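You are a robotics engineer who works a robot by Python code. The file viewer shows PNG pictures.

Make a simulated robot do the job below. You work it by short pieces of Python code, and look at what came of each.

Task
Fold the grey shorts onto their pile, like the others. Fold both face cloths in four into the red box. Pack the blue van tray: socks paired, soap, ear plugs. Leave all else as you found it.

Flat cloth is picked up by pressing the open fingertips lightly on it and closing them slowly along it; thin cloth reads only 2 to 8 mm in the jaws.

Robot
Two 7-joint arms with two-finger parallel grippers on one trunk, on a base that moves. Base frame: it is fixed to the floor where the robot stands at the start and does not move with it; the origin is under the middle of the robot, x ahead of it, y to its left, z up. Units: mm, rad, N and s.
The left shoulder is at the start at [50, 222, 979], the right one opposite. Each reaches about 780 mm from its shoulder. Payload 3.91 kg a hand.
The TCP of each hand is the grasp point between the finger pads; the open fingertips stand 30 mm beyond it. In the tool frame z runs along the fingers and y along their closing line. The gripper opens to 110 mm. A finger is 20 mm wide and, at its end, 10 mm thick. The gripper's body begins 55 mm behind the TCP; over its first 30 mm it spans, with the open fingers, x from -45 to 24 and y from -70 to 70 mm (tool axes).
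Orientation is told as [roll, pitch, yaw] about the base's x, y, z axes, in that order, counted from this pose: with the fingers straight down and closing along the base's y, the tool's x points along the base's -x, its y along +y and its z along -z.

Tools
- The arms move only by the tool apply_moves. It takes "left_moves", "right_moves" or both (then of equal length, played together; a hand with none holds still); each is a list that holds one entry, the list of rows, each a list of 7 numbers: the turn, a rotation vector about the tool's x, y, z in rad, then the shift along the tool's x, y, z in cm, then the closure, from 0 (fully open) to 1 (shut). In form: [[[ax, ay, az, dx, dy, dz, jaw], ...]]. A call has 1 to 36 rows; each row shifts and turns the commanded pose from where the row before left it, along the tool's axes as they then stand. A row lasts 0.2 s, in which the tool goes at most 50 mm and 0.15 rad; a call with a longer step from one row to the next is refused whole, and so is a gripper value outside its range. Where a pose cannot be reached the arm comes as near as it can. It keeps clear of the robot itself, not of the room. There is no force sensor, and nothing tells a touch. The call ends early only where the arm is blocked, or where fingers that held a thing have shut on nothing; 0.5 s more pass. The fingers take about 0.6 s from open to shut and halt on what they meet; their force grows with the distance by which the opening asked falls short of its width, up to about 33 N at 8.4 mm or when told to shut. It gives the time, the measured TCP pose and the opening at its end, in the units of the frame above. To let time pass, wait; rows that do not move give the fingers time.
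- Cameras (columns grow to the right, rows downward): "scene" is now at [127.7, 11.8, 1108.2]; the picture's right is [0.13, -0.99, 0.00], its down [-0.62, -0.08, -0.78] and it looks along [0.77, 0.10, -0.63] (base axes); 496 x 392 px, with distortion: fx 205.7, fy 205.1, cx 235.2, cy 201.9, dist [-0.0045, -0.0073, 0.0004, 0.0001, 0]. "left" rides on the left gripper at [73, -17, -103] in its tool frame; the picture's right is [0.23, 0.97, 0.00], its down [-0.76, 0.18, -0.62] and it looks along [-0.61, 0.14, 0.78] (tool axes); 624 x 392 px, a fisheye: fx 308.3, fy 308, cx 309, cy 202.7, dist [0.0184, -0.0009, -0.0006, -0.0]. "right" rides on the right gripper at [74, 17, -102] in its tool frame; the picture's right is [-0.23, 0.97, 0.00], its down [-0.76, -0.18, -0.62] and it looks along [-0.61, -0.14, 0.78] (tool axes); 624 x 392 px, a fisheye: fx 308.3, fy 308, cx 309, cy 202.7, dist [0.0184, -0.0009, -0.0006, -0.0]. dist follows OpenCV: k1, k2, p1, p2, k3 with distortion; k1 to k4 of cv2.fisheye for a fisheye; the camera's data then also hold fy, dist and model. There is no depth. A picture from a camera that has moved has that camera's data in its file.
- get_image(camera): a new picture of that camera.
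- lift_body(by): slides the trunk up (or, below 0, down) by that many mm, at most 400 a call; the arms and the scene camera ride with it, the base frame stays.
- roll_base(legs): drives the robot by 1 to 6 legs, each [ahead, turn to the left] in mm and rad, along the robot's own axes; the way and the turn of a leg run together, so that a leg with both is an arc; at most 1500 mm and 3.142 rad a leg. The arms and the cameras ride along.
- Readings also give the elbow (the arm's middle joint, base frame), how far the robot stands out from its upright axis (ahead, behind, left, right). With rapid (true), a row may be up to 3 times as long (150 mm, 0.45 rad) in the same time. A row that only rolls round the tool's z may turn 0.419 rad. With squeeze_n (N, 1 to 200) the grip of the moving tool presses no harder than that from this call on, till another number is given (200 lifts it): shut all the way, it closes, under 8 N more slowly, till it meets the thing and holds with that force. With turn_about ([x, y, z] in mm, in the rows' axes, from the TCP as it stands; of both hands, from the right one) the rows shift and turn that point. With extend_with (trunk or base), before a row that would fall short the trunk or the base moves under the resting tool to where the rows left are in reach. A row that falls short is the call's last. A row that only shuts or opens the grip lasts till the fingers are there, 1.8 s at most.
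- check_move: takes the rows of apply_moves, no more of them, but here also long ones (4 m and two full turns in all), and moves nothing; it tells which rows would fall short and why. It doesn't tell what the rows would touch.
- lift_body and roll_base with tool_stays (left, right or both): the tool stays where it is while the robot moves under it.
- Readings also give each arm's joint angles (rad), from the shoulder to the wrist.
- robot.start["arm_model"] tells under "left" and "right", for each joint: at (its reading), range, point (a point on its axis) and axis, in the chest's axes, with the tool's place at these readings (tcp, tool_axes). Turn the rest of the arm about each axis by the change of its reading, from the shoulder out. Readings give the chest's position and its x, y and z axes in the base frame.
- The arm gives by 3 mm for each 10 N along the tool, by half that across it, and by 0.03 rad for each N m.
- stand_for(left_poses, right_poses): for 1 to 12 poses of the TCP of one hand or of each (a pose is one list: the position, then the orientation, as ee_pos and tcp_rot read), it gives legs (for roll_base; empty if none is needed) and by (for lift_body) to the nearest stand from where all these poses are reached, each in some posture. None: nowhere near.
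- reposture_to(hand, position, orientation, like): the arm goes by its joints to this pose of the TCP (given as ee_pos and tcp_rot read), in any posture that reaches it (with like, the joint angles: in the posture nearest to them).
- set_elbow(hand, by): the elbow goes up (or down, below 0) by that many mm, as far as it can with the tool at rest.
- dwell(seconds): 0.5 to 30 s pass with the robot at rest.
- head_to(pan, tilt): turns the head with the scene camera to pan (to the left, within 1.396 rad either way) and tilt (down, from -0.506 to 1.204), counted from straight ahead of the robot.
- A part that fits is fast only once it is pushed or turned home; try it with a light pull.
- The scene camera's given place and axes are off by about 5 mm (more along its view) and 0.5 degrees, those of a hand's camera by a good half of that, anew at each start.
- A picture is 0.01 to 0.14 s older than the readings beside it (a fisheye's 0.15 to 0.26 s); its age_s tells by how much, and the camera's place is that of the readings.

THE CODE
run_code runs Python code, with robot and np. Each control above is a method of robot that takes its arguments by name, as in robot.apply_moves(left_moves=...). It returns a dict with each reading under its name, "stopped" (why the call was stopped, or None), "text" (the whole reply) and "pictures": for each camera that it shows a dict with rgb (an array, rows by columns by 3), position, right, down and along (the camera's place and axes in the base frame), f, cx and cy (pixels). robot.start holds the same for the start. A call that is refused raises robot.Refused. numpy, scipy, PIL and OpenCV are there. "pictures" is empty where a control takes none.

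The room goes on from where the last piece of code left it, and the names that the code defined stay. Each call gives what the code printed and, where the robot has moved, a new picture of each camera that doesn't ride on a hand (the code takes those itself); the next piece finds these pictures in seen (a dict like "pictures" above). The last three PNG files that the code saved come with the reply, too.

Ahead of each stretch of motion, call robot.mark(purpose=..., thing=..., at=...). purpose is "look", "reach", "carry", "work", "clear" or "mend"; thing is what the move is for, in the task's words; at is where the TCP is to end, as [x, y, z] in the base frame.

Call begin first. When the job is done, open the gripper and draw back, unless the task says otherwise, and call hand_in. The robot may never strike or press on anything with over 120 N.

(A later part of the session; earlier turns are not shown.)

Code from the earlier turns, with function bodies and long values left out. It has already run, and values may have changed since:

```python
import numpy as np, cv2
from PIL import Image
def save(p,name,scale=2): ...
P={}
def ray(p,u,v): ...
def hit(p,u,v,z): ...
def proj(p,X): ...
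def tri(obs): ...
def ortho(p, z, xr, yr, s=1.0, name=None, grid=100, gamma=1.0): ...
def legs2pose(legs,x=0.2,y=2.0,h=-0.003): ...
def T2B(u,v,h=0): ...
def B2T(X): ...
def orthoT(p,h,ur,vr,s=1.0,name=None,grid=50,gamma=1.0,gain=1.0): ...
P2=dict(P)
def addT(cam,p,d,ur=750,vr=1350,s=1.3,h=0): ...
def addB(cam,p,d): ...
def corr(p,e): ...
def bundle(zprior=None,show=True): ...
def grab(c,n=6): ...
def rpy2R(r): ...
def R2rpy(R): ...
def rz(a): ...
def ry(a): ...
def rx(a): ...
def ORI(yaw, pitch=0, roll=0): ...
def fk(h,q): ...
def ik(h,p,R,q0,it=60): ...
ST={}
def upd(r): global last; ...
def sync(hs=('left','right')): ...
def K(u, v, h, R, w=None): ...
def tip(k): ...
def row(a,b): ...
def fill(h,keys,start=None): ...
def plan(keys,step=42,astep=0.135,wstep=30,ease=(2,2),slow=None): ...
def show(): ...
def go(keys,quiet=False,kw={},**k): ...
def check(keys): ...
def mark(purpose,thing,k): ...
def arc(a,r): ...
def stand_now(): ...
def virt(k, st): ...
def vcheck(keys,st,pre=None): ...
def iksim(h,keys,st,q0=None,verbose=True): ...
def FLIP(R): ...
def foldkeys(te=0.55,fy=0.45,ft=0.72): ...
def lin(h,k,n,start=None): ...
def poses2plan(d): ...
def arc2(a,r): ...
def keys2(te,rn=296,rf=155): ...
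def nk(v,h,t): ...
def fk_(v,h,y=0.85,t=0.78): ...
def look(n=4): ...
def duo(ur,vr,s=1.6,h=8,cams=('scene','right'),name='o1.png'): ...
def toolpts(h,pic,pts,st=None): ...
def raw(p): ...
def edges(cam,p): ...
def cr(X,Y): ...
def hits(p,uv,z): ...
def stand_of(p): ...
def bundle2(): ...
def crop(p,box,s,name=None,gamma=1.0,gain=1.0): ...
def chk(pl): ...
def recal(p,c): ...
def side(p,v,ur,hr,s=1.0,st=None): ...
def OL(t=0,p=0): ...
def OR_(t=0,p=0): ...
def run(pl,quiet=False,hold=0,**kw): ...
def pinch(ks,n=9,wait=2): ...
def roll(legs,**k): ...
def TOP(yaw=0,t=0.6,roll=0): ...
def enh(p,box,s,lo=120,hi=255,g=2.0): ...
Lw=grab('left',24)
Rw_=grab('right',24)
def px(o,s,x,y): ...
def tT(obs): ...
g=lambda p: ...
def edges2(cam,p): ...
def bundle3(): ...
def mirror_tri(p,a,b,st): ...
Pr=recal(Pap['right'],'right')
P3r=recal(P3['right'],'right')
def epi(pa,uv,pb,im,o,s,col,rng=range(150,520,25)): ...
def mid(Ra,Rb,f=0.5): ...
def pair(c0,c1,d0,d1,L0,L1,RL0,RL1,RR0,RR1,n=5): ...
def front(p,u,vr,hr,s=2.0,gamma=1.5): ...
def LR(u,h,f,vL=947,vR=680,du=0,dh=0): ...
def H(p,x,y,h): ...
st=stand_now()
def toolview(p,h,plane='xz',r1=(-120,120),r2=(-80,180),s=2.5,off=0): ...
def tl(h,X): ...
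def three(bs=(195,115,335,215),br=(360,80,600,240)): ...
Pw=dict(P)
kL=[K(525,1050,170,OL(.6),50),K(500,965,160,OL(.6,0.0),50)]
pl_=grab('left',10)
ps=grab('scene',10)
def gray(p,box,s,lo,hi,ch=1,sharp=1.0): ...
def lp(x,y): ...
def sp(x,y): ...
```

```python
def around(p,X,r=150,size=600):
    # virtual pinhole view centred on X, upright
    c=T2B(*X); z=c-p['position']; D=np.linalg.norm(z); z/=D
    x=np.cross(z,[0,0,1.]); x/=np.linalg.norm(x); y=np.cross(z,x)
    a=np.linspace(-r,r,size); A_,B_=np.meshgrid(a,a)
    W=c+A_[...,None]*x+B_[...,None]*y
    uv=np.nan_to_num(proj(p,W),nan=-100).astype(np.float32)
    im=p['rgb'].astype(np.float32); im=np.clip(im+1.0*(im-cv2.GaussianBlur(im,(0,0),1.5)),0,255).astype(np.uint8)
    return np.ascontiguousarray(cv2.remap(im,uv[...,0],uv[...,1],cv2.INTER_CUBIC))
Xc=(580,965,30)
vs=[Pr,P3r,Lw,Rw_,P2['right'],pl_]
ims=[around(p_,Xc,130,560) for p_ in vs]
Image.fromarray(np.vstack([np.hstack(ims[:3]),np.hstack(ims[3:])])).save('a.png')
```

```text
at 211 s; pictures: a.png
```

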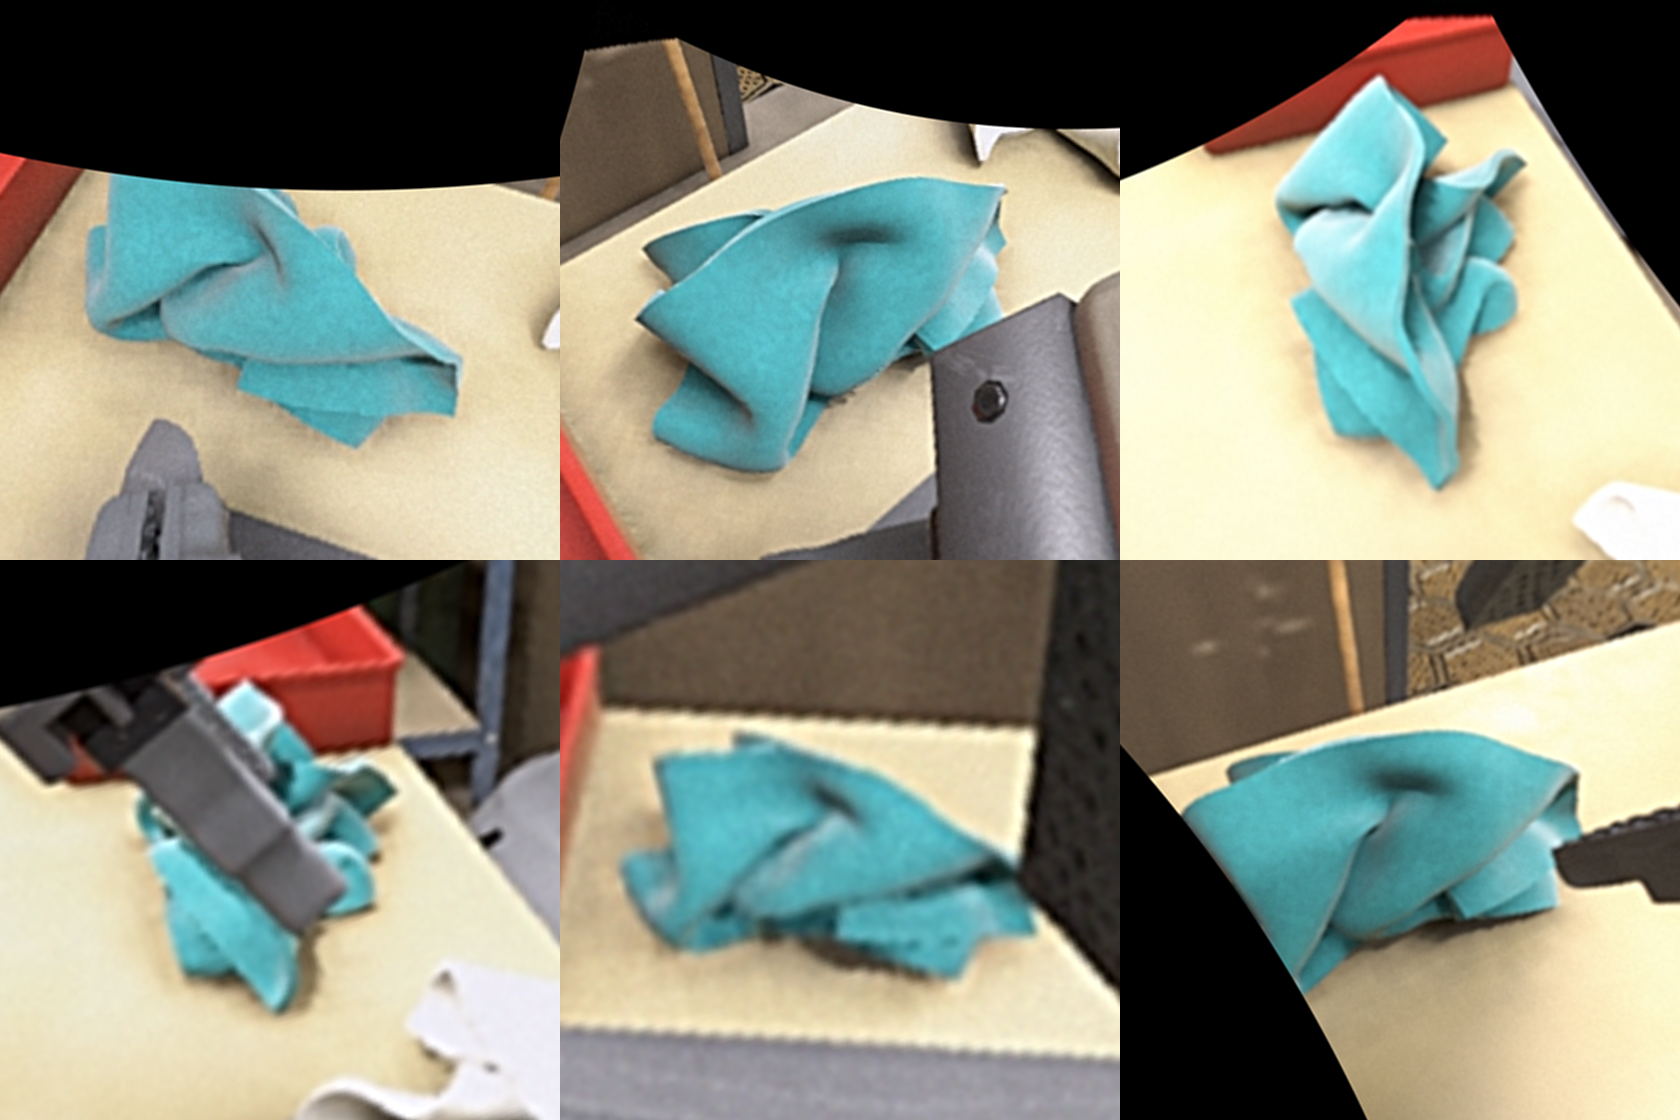

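```python
Xc=(540,915,25)
def boost(im,lo=60,hi=235):
    g=im[...,1].astype(np.float32)*.6+im[...,0]*.4
    return (255*np.clip((g-lo)/(hi-lo),0,1)).astype(np.uint8)
vs=[Pr,Lw,pl_]
ims=[around(p_,Xc,75,600) for p_ in vs]
g=[np.repeat(boost(i,lo,hi)[...,None],3,2) for i,(lo,hi) in zip(ims,[(70,190),(80,240),(70,200)])]
Image.fromarray(np.vstack([np.hstack(ims),np.hstack(g)])).save('a.png')
```

```text
at 211 s; pictures: a.png
```

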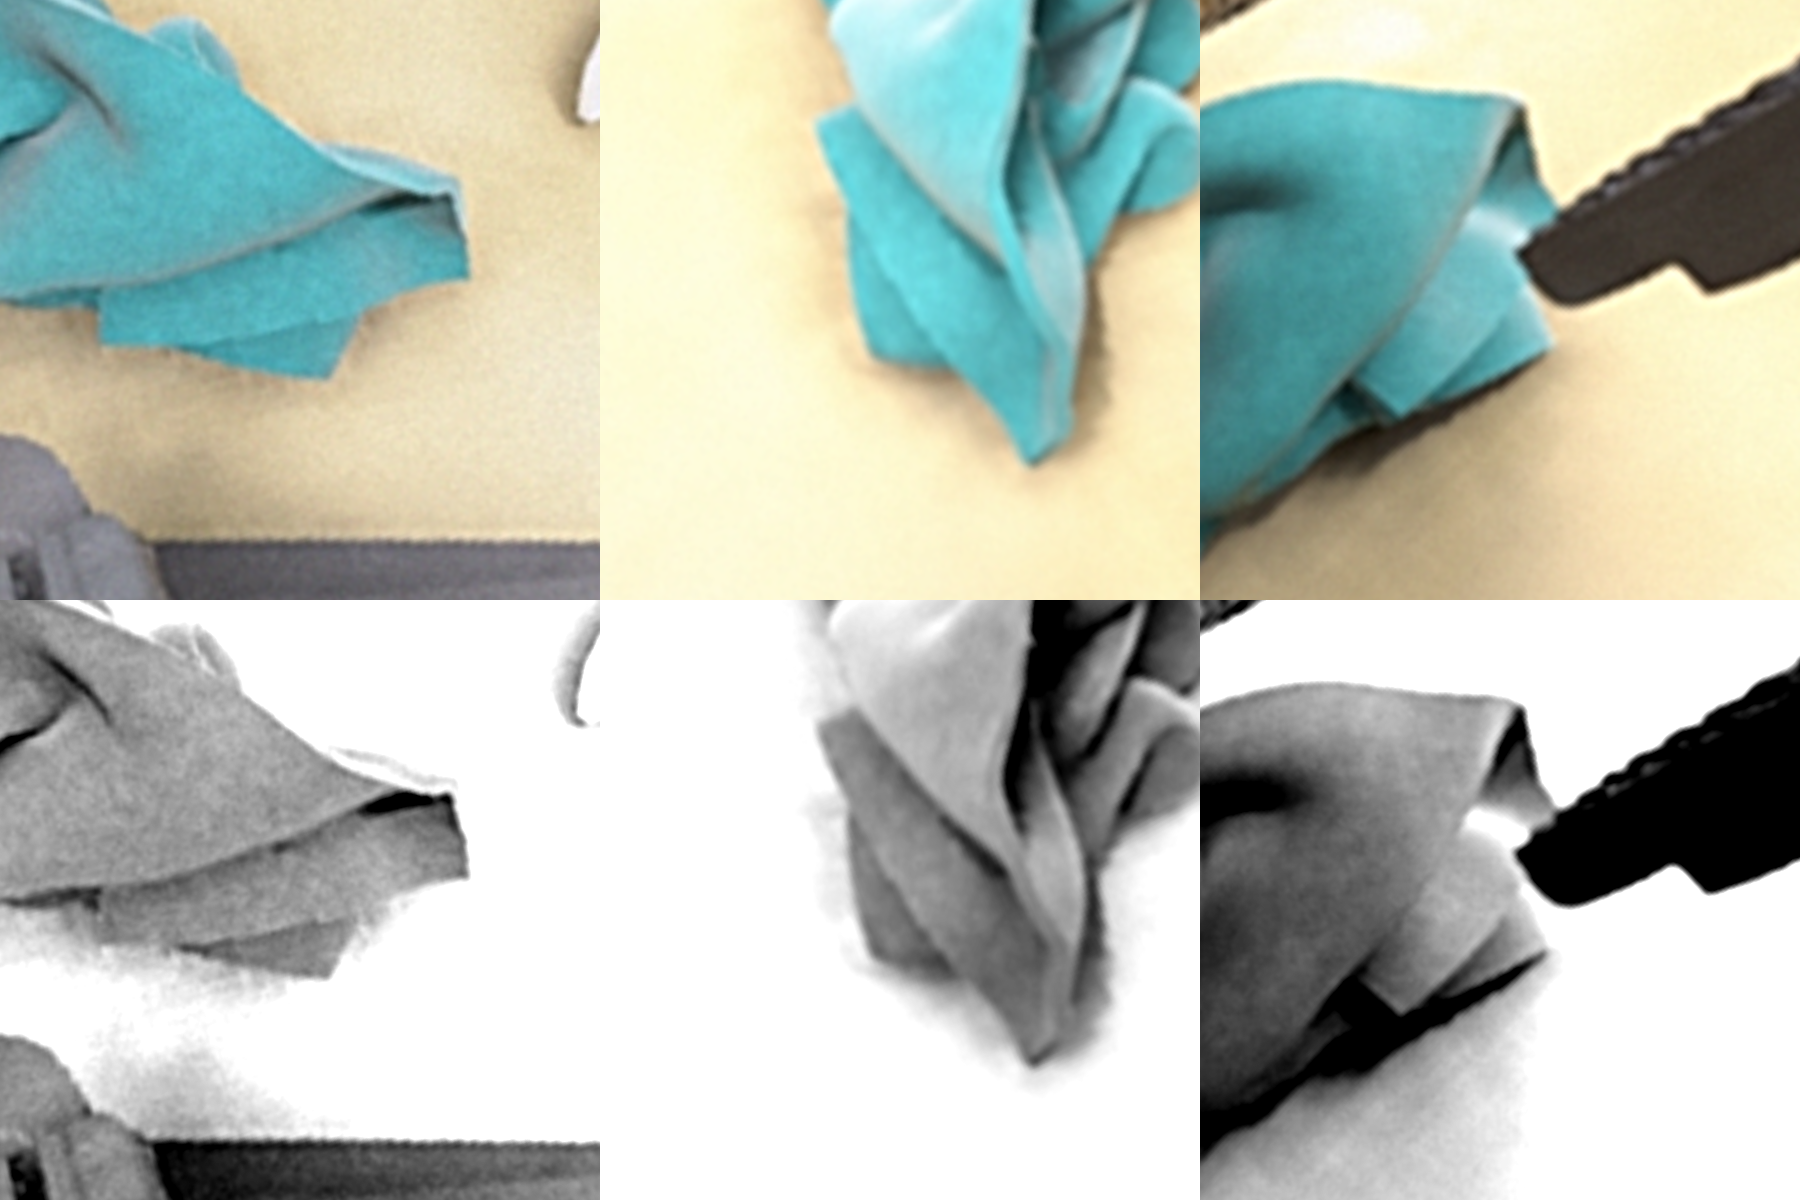

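```python
def ap(p,X,r,size,x,y):
    c=T2B(*X); z=c-p['position']; z/=np.linalg.norm(z); xx=np.cross(z,[0,0,1.]); xx/=np.linalg.norm(xx); yy=np.cross(z,xx)
    return (p,tuple(proj(p,c+(-r+2*r*x/(size-1))*xx+(-r+2*r*y/(size-1))*yy)))
a1=lambda x,y: ap(Pr,Xc,75,600,x,y); a2=lambda x,y: ap(Lw,Xc,75,600,x-600,y); a3=lambda x,y: ap(pl_,Xc,75,600,x-1200,y)
print('C1'); tT([a1(330,378),a2(870,357),a3(1553,345)])
print('C2'); tT([a1(100,346),a2(815,123),a3(1403,415)])
print('D'); tT([a1(469,279),a2(1033,464)])
print('D2'); tT([a1(455,183),a3(1521,100)])
Xc2=(540,950,30)
ims=[around(p_,Xc2,50,560) for p_ in [P3r,pl_,ps]]
ims2=[around(p_,Xc2,50,560) for p_ in [P2['right'],Pw['scene'],Pr]]
Image.fromarray(np.vstack([np.hstack(ims),np.hstack(ims2)])).save('a.png')
```

```text
C1
[527.9 907.3   9.4] [array([ 0.1, -3.5]), array([0.6, 2.9]), array([-0.2, -0. ])]
C2
[524.4 961.1  39.7] [array([ 1.1, -3.9]), array([0.3, 3.7]), array([ 0.1, -0.7])]
D
[560.8 871.2   3.9] [array([ 0.1, -4.5]), array([0.8, 4.2])]
D2
[563.9 880.4  52.1] [array([-0. , -2.8]), array([-2.5,  0.5])]
at 211 s; pictures: a.png
```

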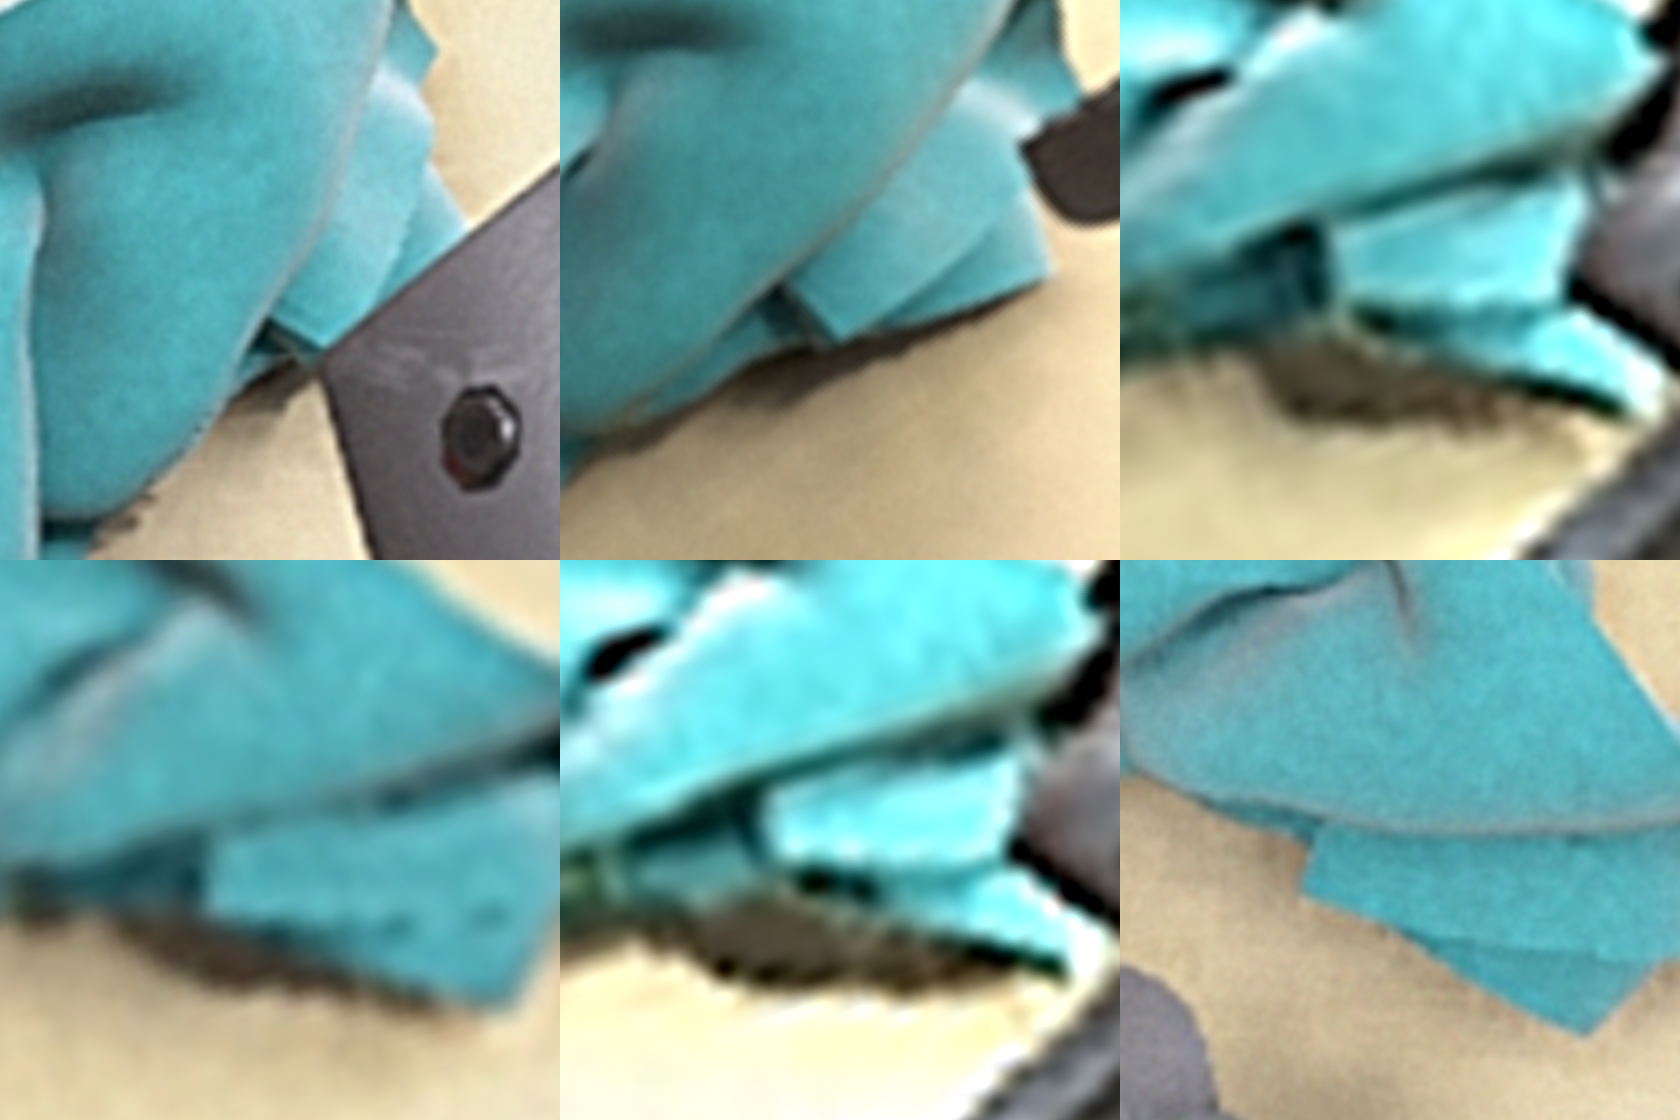

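```python
Rg=OL(1.05); kg=K(545,953,41,Rg,24); kpre=K(504,953,62,Rg,24)
kL=[K(490,955,100,OL(.88),32),kpre]
iksim('left',kL+[kg],st); check(dict(left=kL+[kg]))
mark('reach','teal face cloth',kg)
run(plan(dict(left=kL)),hold=2)
look(6); P8=dict(P)
save(P['left'],'l.png',2)
ims=[around(p_,(535,950,35),50,560) for p_ in [P['left'],P['scene']]]
Image.fromarray(np.hstack(ims)).save('a.png')
```

```text
l [490. 955. 100.] err 0 0.00 [ 1.65  0.46 -2.12  1.59  0.65 -1.13  0.31] reach 438 elb [ 256. 1199.  380.] wr [320. 955. 240.]
l [504. 953.  62.] err 0 0.00 [ 1.52  0.39 -2.18  1.49  0.36 -1.15  0.51] reach 458 elb [ 257. 1179.  341.] wr [313. 953. 172.]
l [545. 953.  41.] err 0 0.00 [ 1.45  0.33 -2.18  1.24  0.37 -1.    0.47] reach 499 elb [ 254. 1162.  323.] wr [354. 953. 151.]
every row is in reach
NOTE ["left joints allow a turn about the tool's z of: [3.665, -4.014]"]
rows 8
left tip [504.  952.7  62.5] cmd [504. 953.  62.] ang err 0.003 w 23.0 q [ 1.5   0.39 -2.16  1.48  0.35 -1.16  0.49] elb [ 256. 1182.  338.]
right tip [237.  958.8 179.6] cmd [237.1 958.9 179.5] ang err 0.000 w 29.4 q [ 2.43 -0.16 -2.56  1.85 -2.42 -0.39 -0.14] elb [ 39. 739. 578.]
chest [-154.  972.  368.] hd -0.302 t 213.1
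at 213 s; pictures: scene, l.png, a.png
```

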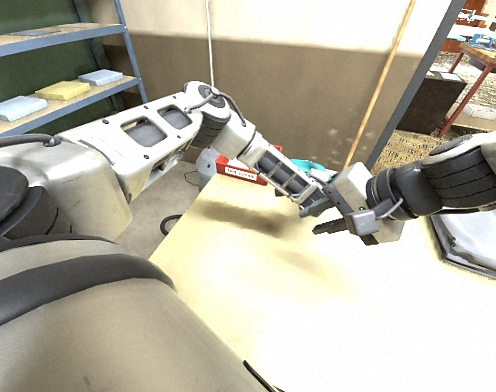

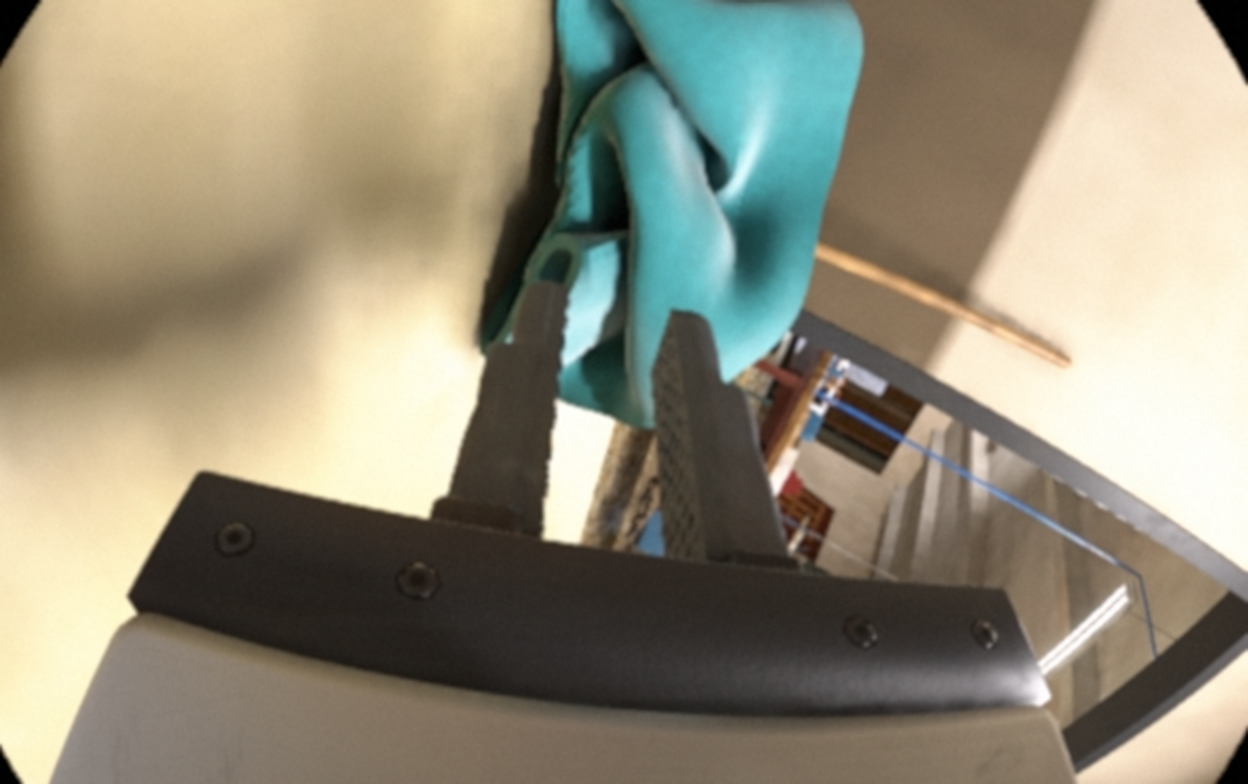

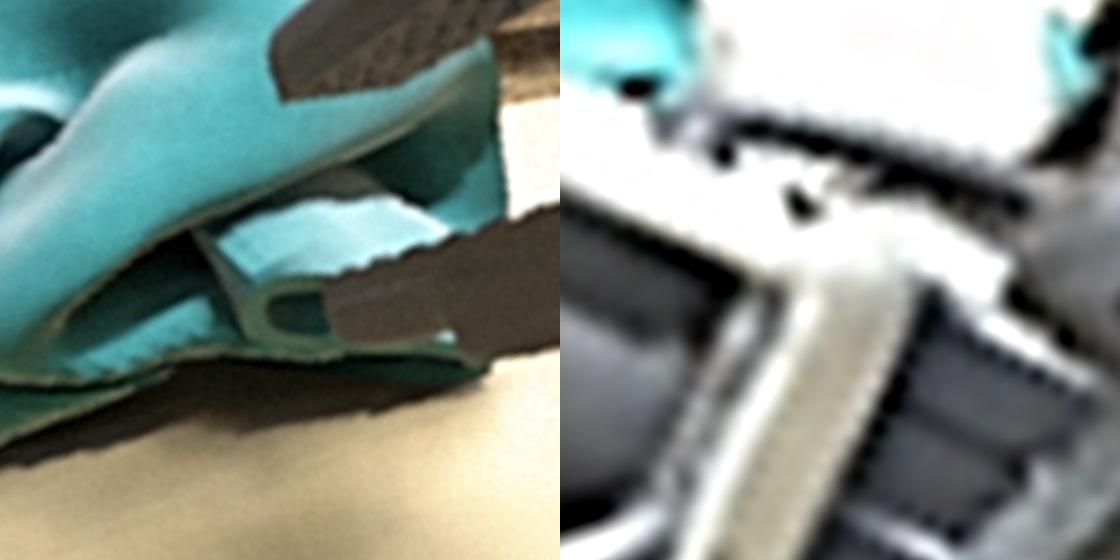

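```python
pl2=grab('left',12)
i1=around(pl2,(540,960,30),110,1100)
i1=(255*np.clip(i1/200.,0,1)**0.7).astype(np.uint8)
Image.fromarray(i1[200:900]).save('a.png')
i2=around(pl2,(535,935,22),45,1000); i2=(255*np.clip(i2/200.,0,1)**0.6).astype(np.uint8)
Image.fromarray(i2[200:800]).save('b.png')
```

```text
at 213 s; pictures: a.png, b.png
```

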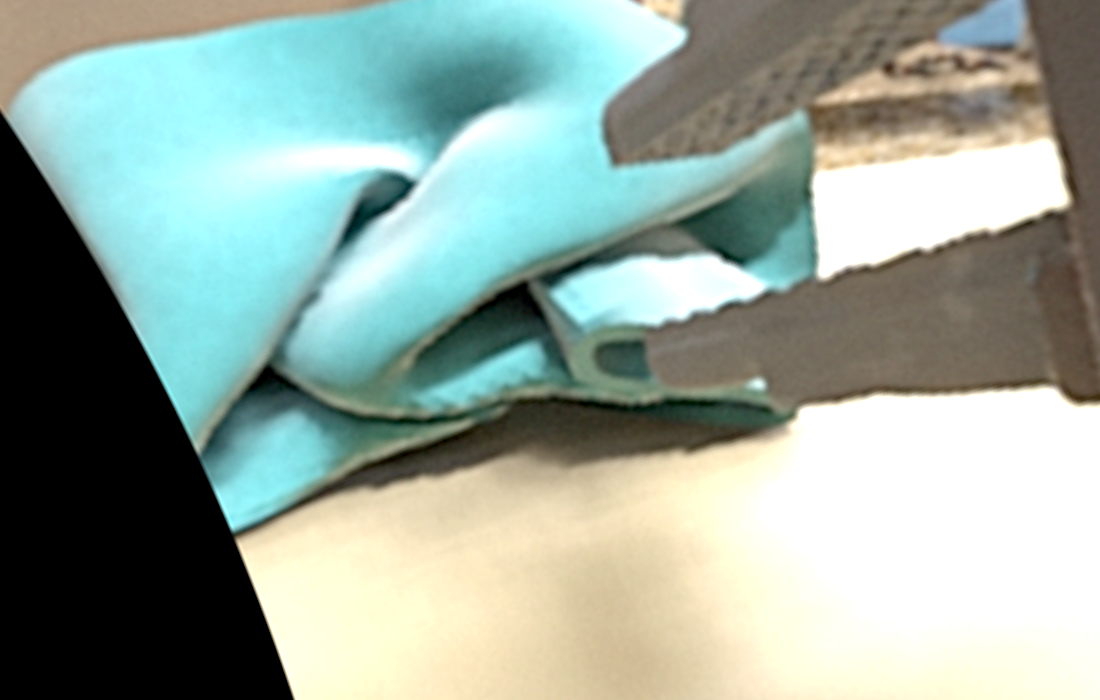

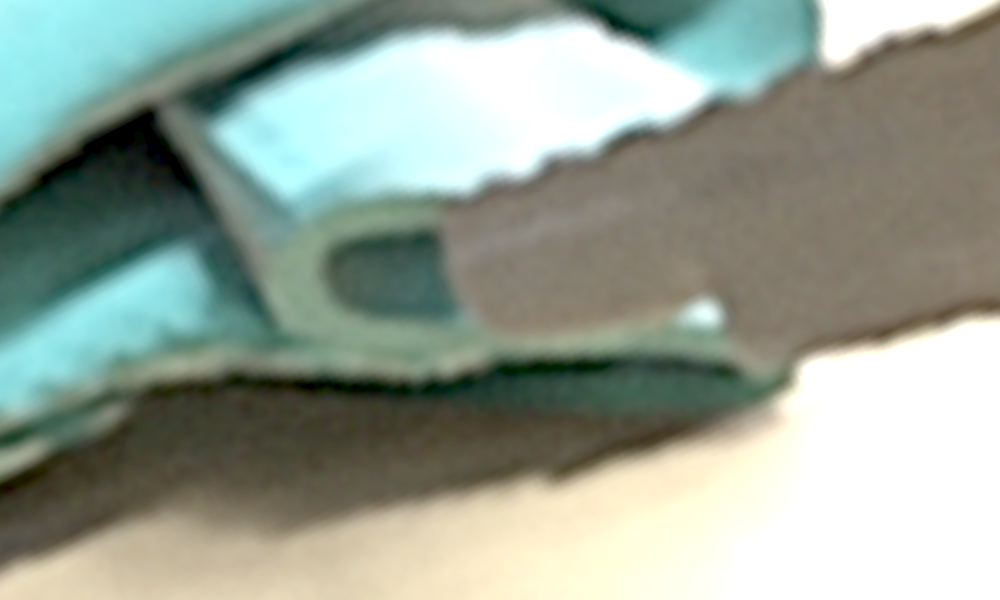

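```python
i1=around(Lw,(600,975,25),115,900)
i2=around(P3r,(580,1000,30),115,900)
f=lambda i:(255*np.clip(i/235.,0,1)**0.9).astype(np.uint8)
Image.fromarray(np.hstack([f(i1),f(i2)])).save('a.png')
i3=around(Pw['left'],(600,1030,30),100,700); i4=around(Rw_,(600,975,25),115,700)
Image.fromarray(np.hstack([f(i3),f(i4)])).save('b.png')
```

```text
at 213 s; pictures: a.png, b.png
```

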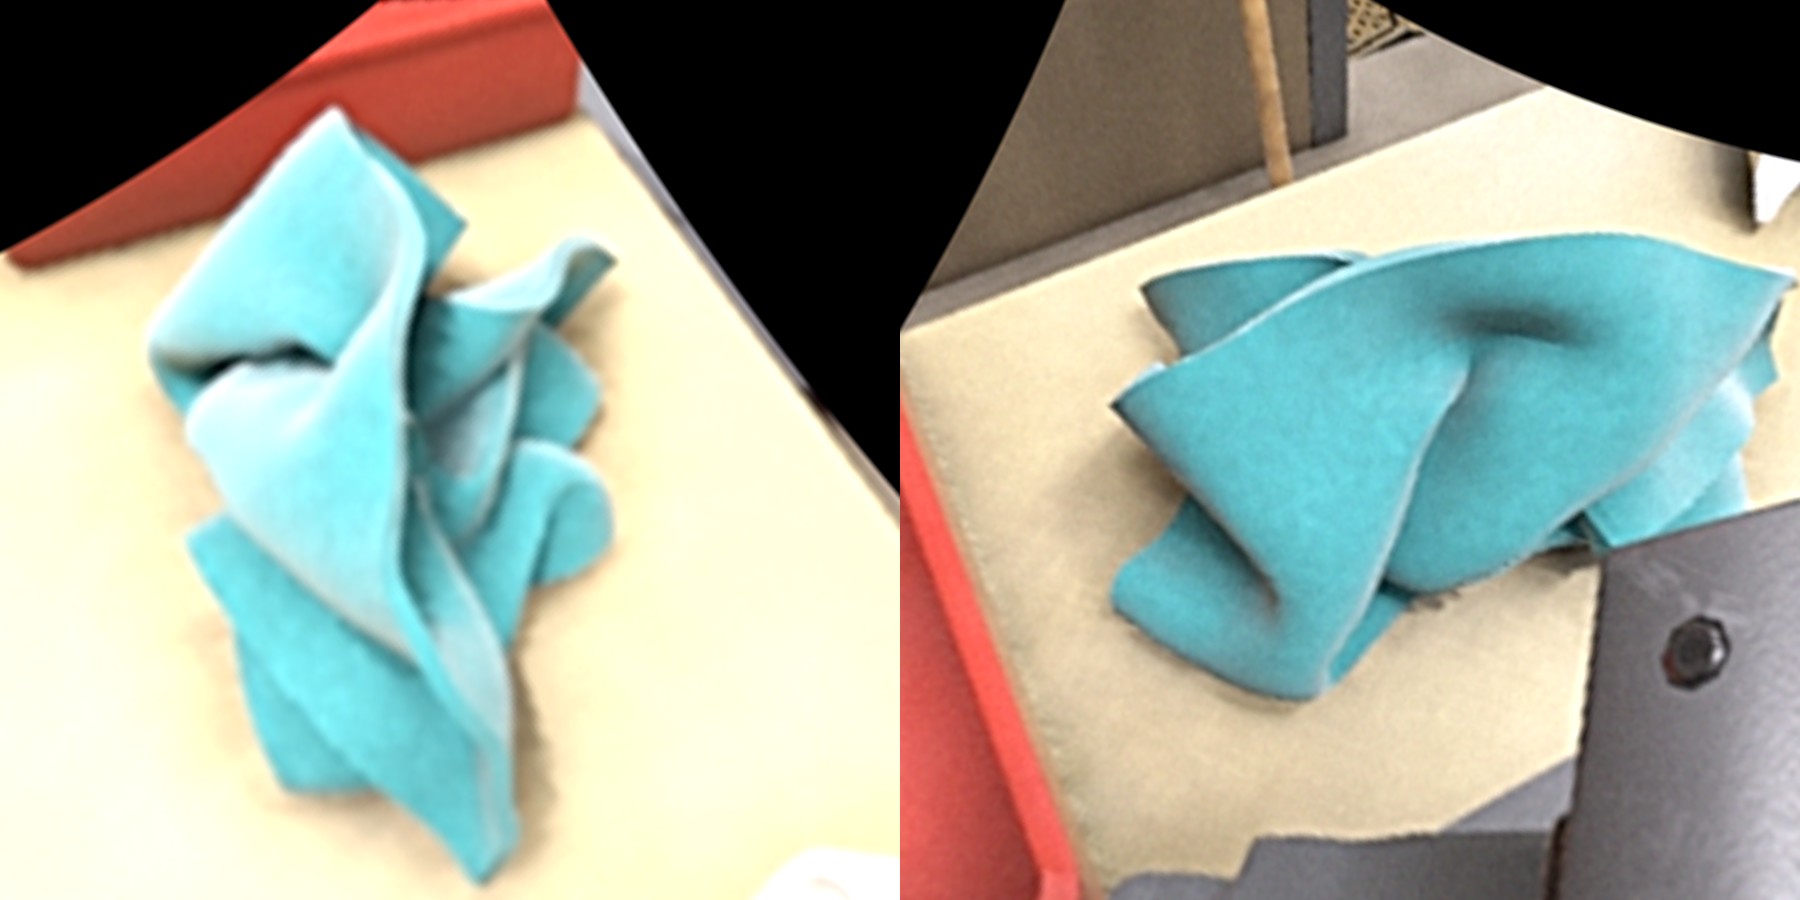

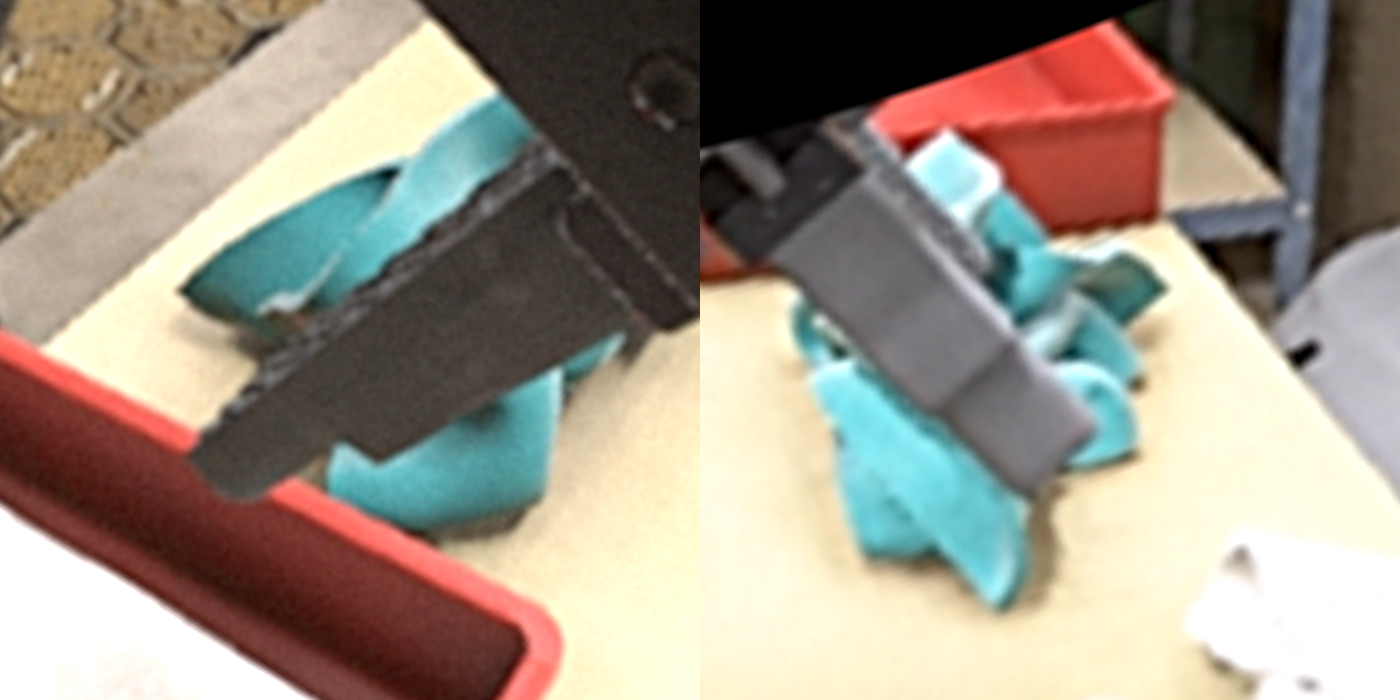

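```python
k=ST['left']
for uv in [(205/2,472/2),(1005/2,590/2),(130/2,598/2),(1047/2,697/2)]:
    o=k['R'].T@(pl2['position']-k['p']); d=k['R'].T@ray(pl2,*uv)
    print(np.round(o+d*(24-o[0])/d[0],1),np.round(o+d*(-55-o[2])/d[2],1))
rows_=[]
for h in (5,15,25):
    rows_.append(np.hstack([orthoT(p_,h,(510,600),(850,940),4.5,grid=10) for p_ in (Pr,Lw,pl_,P3r)]))
Image.fromarray(np.vstack(rows_)).save('o1.png')
```

```text
[ 24.  -51.9 -58. ] [ 20.3 -54.5 -55. ]
[ 24.   56.5 -57.8] [ 20.6  61.1 -55. ]
[ 24.  -52.2 -76.5] [-22.7 -84.4 -55. ]
[ 24.   55.9 -76.1] [-20.9 114.8 -55. ]
at 213 s; pictures: o1.png
```

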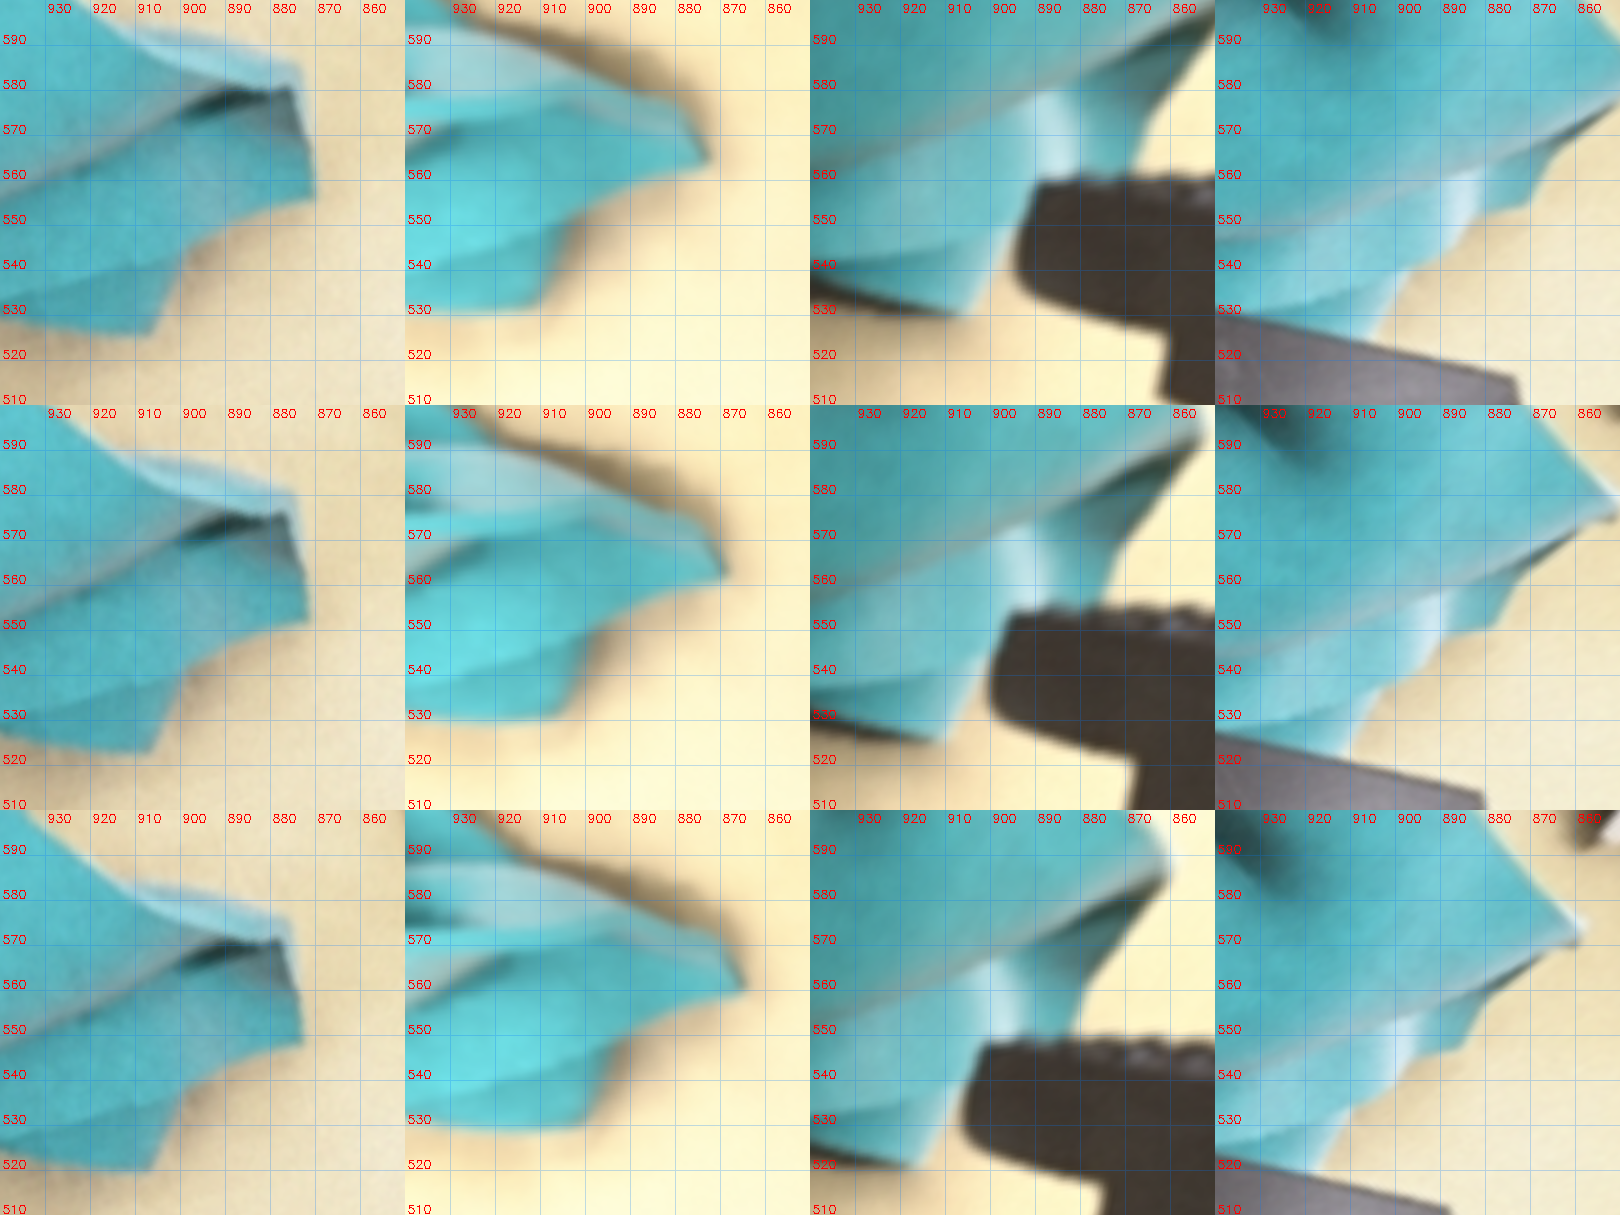

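```python
Rg=OL(1.0); kg=K(570,888,19,Rg,22); kpre=K(533,887,23,Rg,22)
kL=[K(508,905,48,OL(1.02),23),kpre]
iksim('left',kL+[kg],st); check(dict(left=kL+[kg]))
mark('reach','teal face cloth',kg)
run(plan(dict(left=kL),step=30),hold=2)
look(8); P9=dict(P)
i1=around(P['left'],(555,895,25),60,900); i1=(255*np.clip(i1/220.,0,1)**0.75).astype(np.uint8)
Image.fromarray(i1).save('a.png'); save(P['left'],'l.png',2)
```

```text
l [508. 905.  48.] err 0 0.00 [ 1.45  0.24 -2.12  1.29  0.43 -1.12  0.44] reach 492 elb [ 253. 1136.  322.] wr [321. 905. 163.]
l [533. 887.  23.] err 0 0.00 [ 1.37  0.14 -2.11  1.02  0.48 -0.99  0.37] reach 530 elb [ 243. 1105.  299.] wr [348. 887. 142.]
l [570. 888.  19.] err 0 0.00 [ 1.32  0.06 -2.1   0.76  0.54 -0.83  0.26] reach 559 elb [ 234. 1086.  285.] wr [385. 888. 138.]
every row is in reach
NOTE ["left joints allow a turn about the tool's z of: [3.491, -3.665]"]
rows 7
left tip [532.7 886.4  23.3] cmd [533. 887.  23.] ang err 0.004 w 23.0 q [ 1.38  0.13 -2.12  1.02  0.49 -0.99  0.37] elb [ 242. 1103.  299.]
right tip [237.  958.9 179.5] cmd [237.1 958.9 179.5] ang err 0.000 w 29.4 q [ 2.43 -0.16 -2.56  1.85 -2.42 -0.39 -0.14] elb [ 39. 739. 578.]
chest [-154.  972.  367.] hd -0.302 t 214.6
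at 215 s; pictures: scene, a.png, l.png
```

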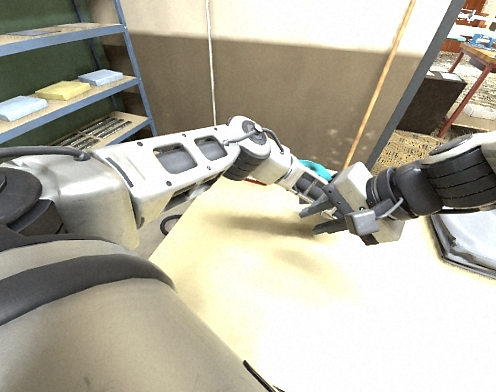

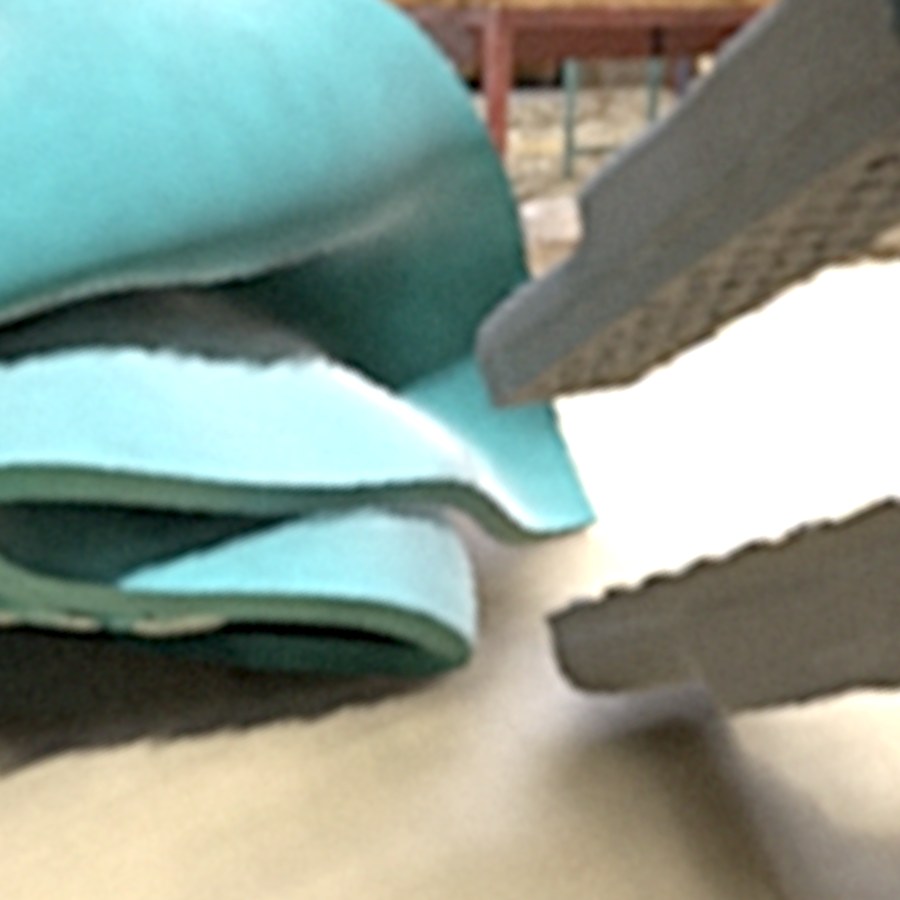

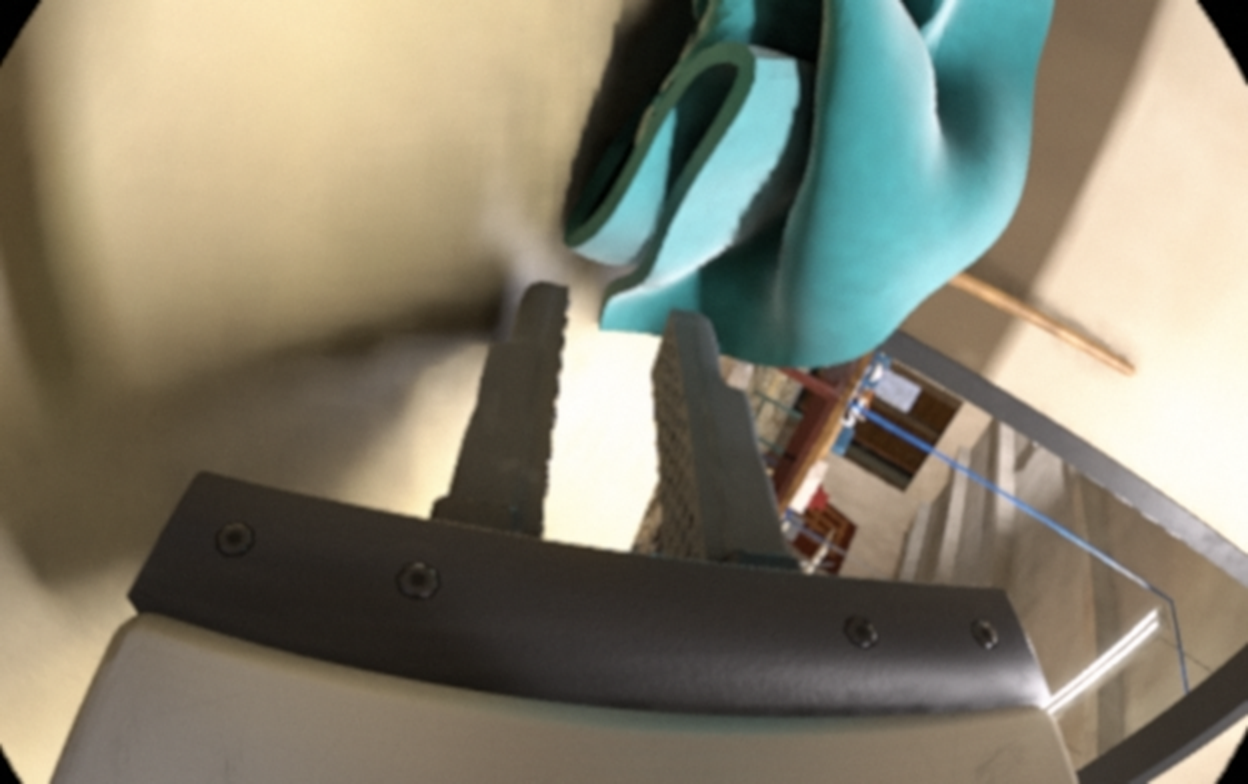

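```python
pl3=P['left']; Xq=(555,895,25)
b=lambda x,y: ap(pl3,Xq,60,900,x,y)
for nm,xy in [('D',(594,523)),('low',(525,542)),('kink',(462,500)),('C1',(468,655)),('wall foot',(560,400))]:
    p_,uv=b(*xy); print(nm,[H(p_,*uv,h).tolist() for h in (1,5,10,15,20,25)])
tT([b(594,523),a1(469,279)]); tT([b(594,523),a2(1033,464)])
print(np.round(B2T(pl3['position'])))
```

```text
D [[572.7, 860.1, 1.0], [564.8, 865.2, 5.0], [554.9, 871.7, 10.0], [545.1, 878.1, 15.0], [535.2, 884.5, 20.0], [525.4, 891.0, 25.0]]
low [[571.0, 873.9, 1.0], [563.2, 878.4, 5.0], [553.4, 884.0, 10.0], [543.7, 889.6, 15.0], [534.0, 895.1, 20.0], [524.2, 900.7, 25.0]]
kink [[591.1, 875.0, 1.0], [582.3, 879.4, 5.0], [571.3, 884.9, 10.0], [560.3, 890.4, 15.0], [549.3, 896.0, 20.0], [538.3, 901.5, 25.0]]
C1 [[542.7, 898.3, 1.0], [536.3, 901.6, 5.0], [528.3, 905.6, 10.0], [520.3, 909.7, 15.0], [512.3, 913.8, 20.0], [504.3, 917.9, 25.0]]
wall foot [[632.5, 830.8, 1.0], [621.7, 837.4, 5.0], [608.1, 845.7, 10.0], [594.6, 853.9, 15.0], [581.0, 862.2, 20.0], [567.4, 870.5, 25.0]]
[554.1 871.3  10.1] [array([-0.7,  1.1]), array([-0.4, -0.6])]
[562.5 869.5   8. ] [array([ 3.4, -2.4]), array([1.4, 1.9])]
[414. 964.  82.]
at 215 s; pictures: none, as the robot has not moved
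```

```python
kg=K(570,887,18,Rg,23)
run(plan(dict(left=[K(546,887,18,Rg,23),kg]),step=12),hold=2)
look(6)
i1=around(P['left'],(555,895,25),60,800); i1=(255*np.clip(i1/220.,0,1)**0.75).astype(np.uint8)
Image.fromarray(i1).save('a.png')
```

```text
NOTE ["left joints allow a turn about the tool's z of: [3.316, -3.665]"]
rows 8
left tip [566.9 885.7  21.2] cmd [570. 887.  18.] ang err 0.002 w 22.7 q [ 1.32  0.06 -2.09  0.76  0.54 -0.84  0.25] elb [ 233. 1085.  285.]
right tip [236.  958.9 180.1] cmd [237.1 958.9 179.5] ang err 0.003 w 29.4 q [ 2.43 -0.16 -2.56  1.85 -2.42 -0.39 -0.14] elb [ 39. 739. 578.]
chest [-156.  972.  367.] hd -0.302 t 216.3
at 216 s; pictures: scene, a.png
```

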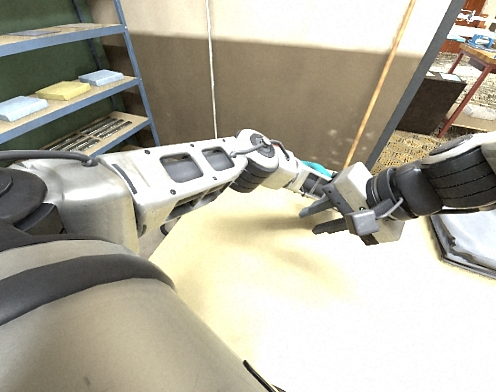

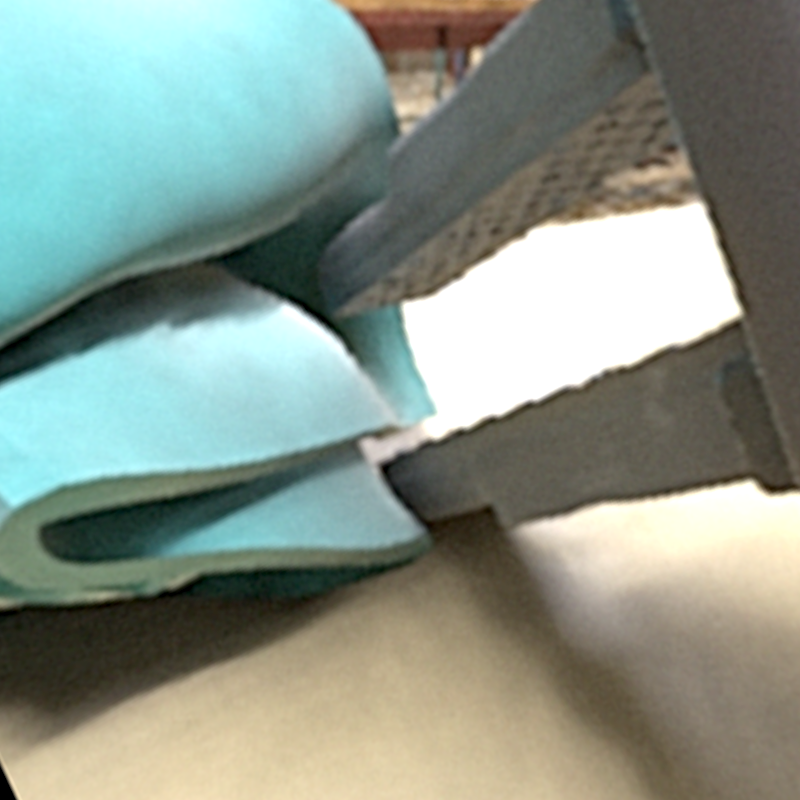

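```python
pl4=grab('left',10)
def vpx(p,X,r,size,Y):
    c=T2B(*X); z=c-p['position']; D=np.linalg.norm(z); z/=D; xx=np.cross(z,[0,0,1.]); xx/=np.linalg.norm(xx); yy=np.cross(z,xx)
    d=T2B(*Y)-p['position']; d=d*D/(d@z); return ((d@xx+r)/(2*r)*(size-1),(d@yy+r)/(2*r)*(size-1))
def tp(h,x,y,z): k=ST[h]; return B2T(k['p']+k['R']@np.array([x,y,30+z]))
i1=around(pl4,Xq,45,900); i1=(255*np.clip(i1/220.,0,1)**0.75).astype(np.uint8).copy()
for nm,Y in [('D',(557,870,9)),('low',(553,884,10)),('kink',(549,896,20)),('C1',(528,906,10))]+[('f',tp('left',x,y,0)) for x in (-10,10) for y in (-11.4,11.4)]:
    q=vpx(pl4,Xq,45,900,Y); cv2.circle(i1,(int(q[0]),int(q[1])),4,(255,0,0),-1); cv2.putText(i1,nm,(int(q[0])+5,int(q[1])),0,.5,(255,0,0),1)
Image.fromarray(i1).save('a.png'); save(pl4,'l.png',2)
```

```text
at 216 s; pictures: a.png, l.png
```

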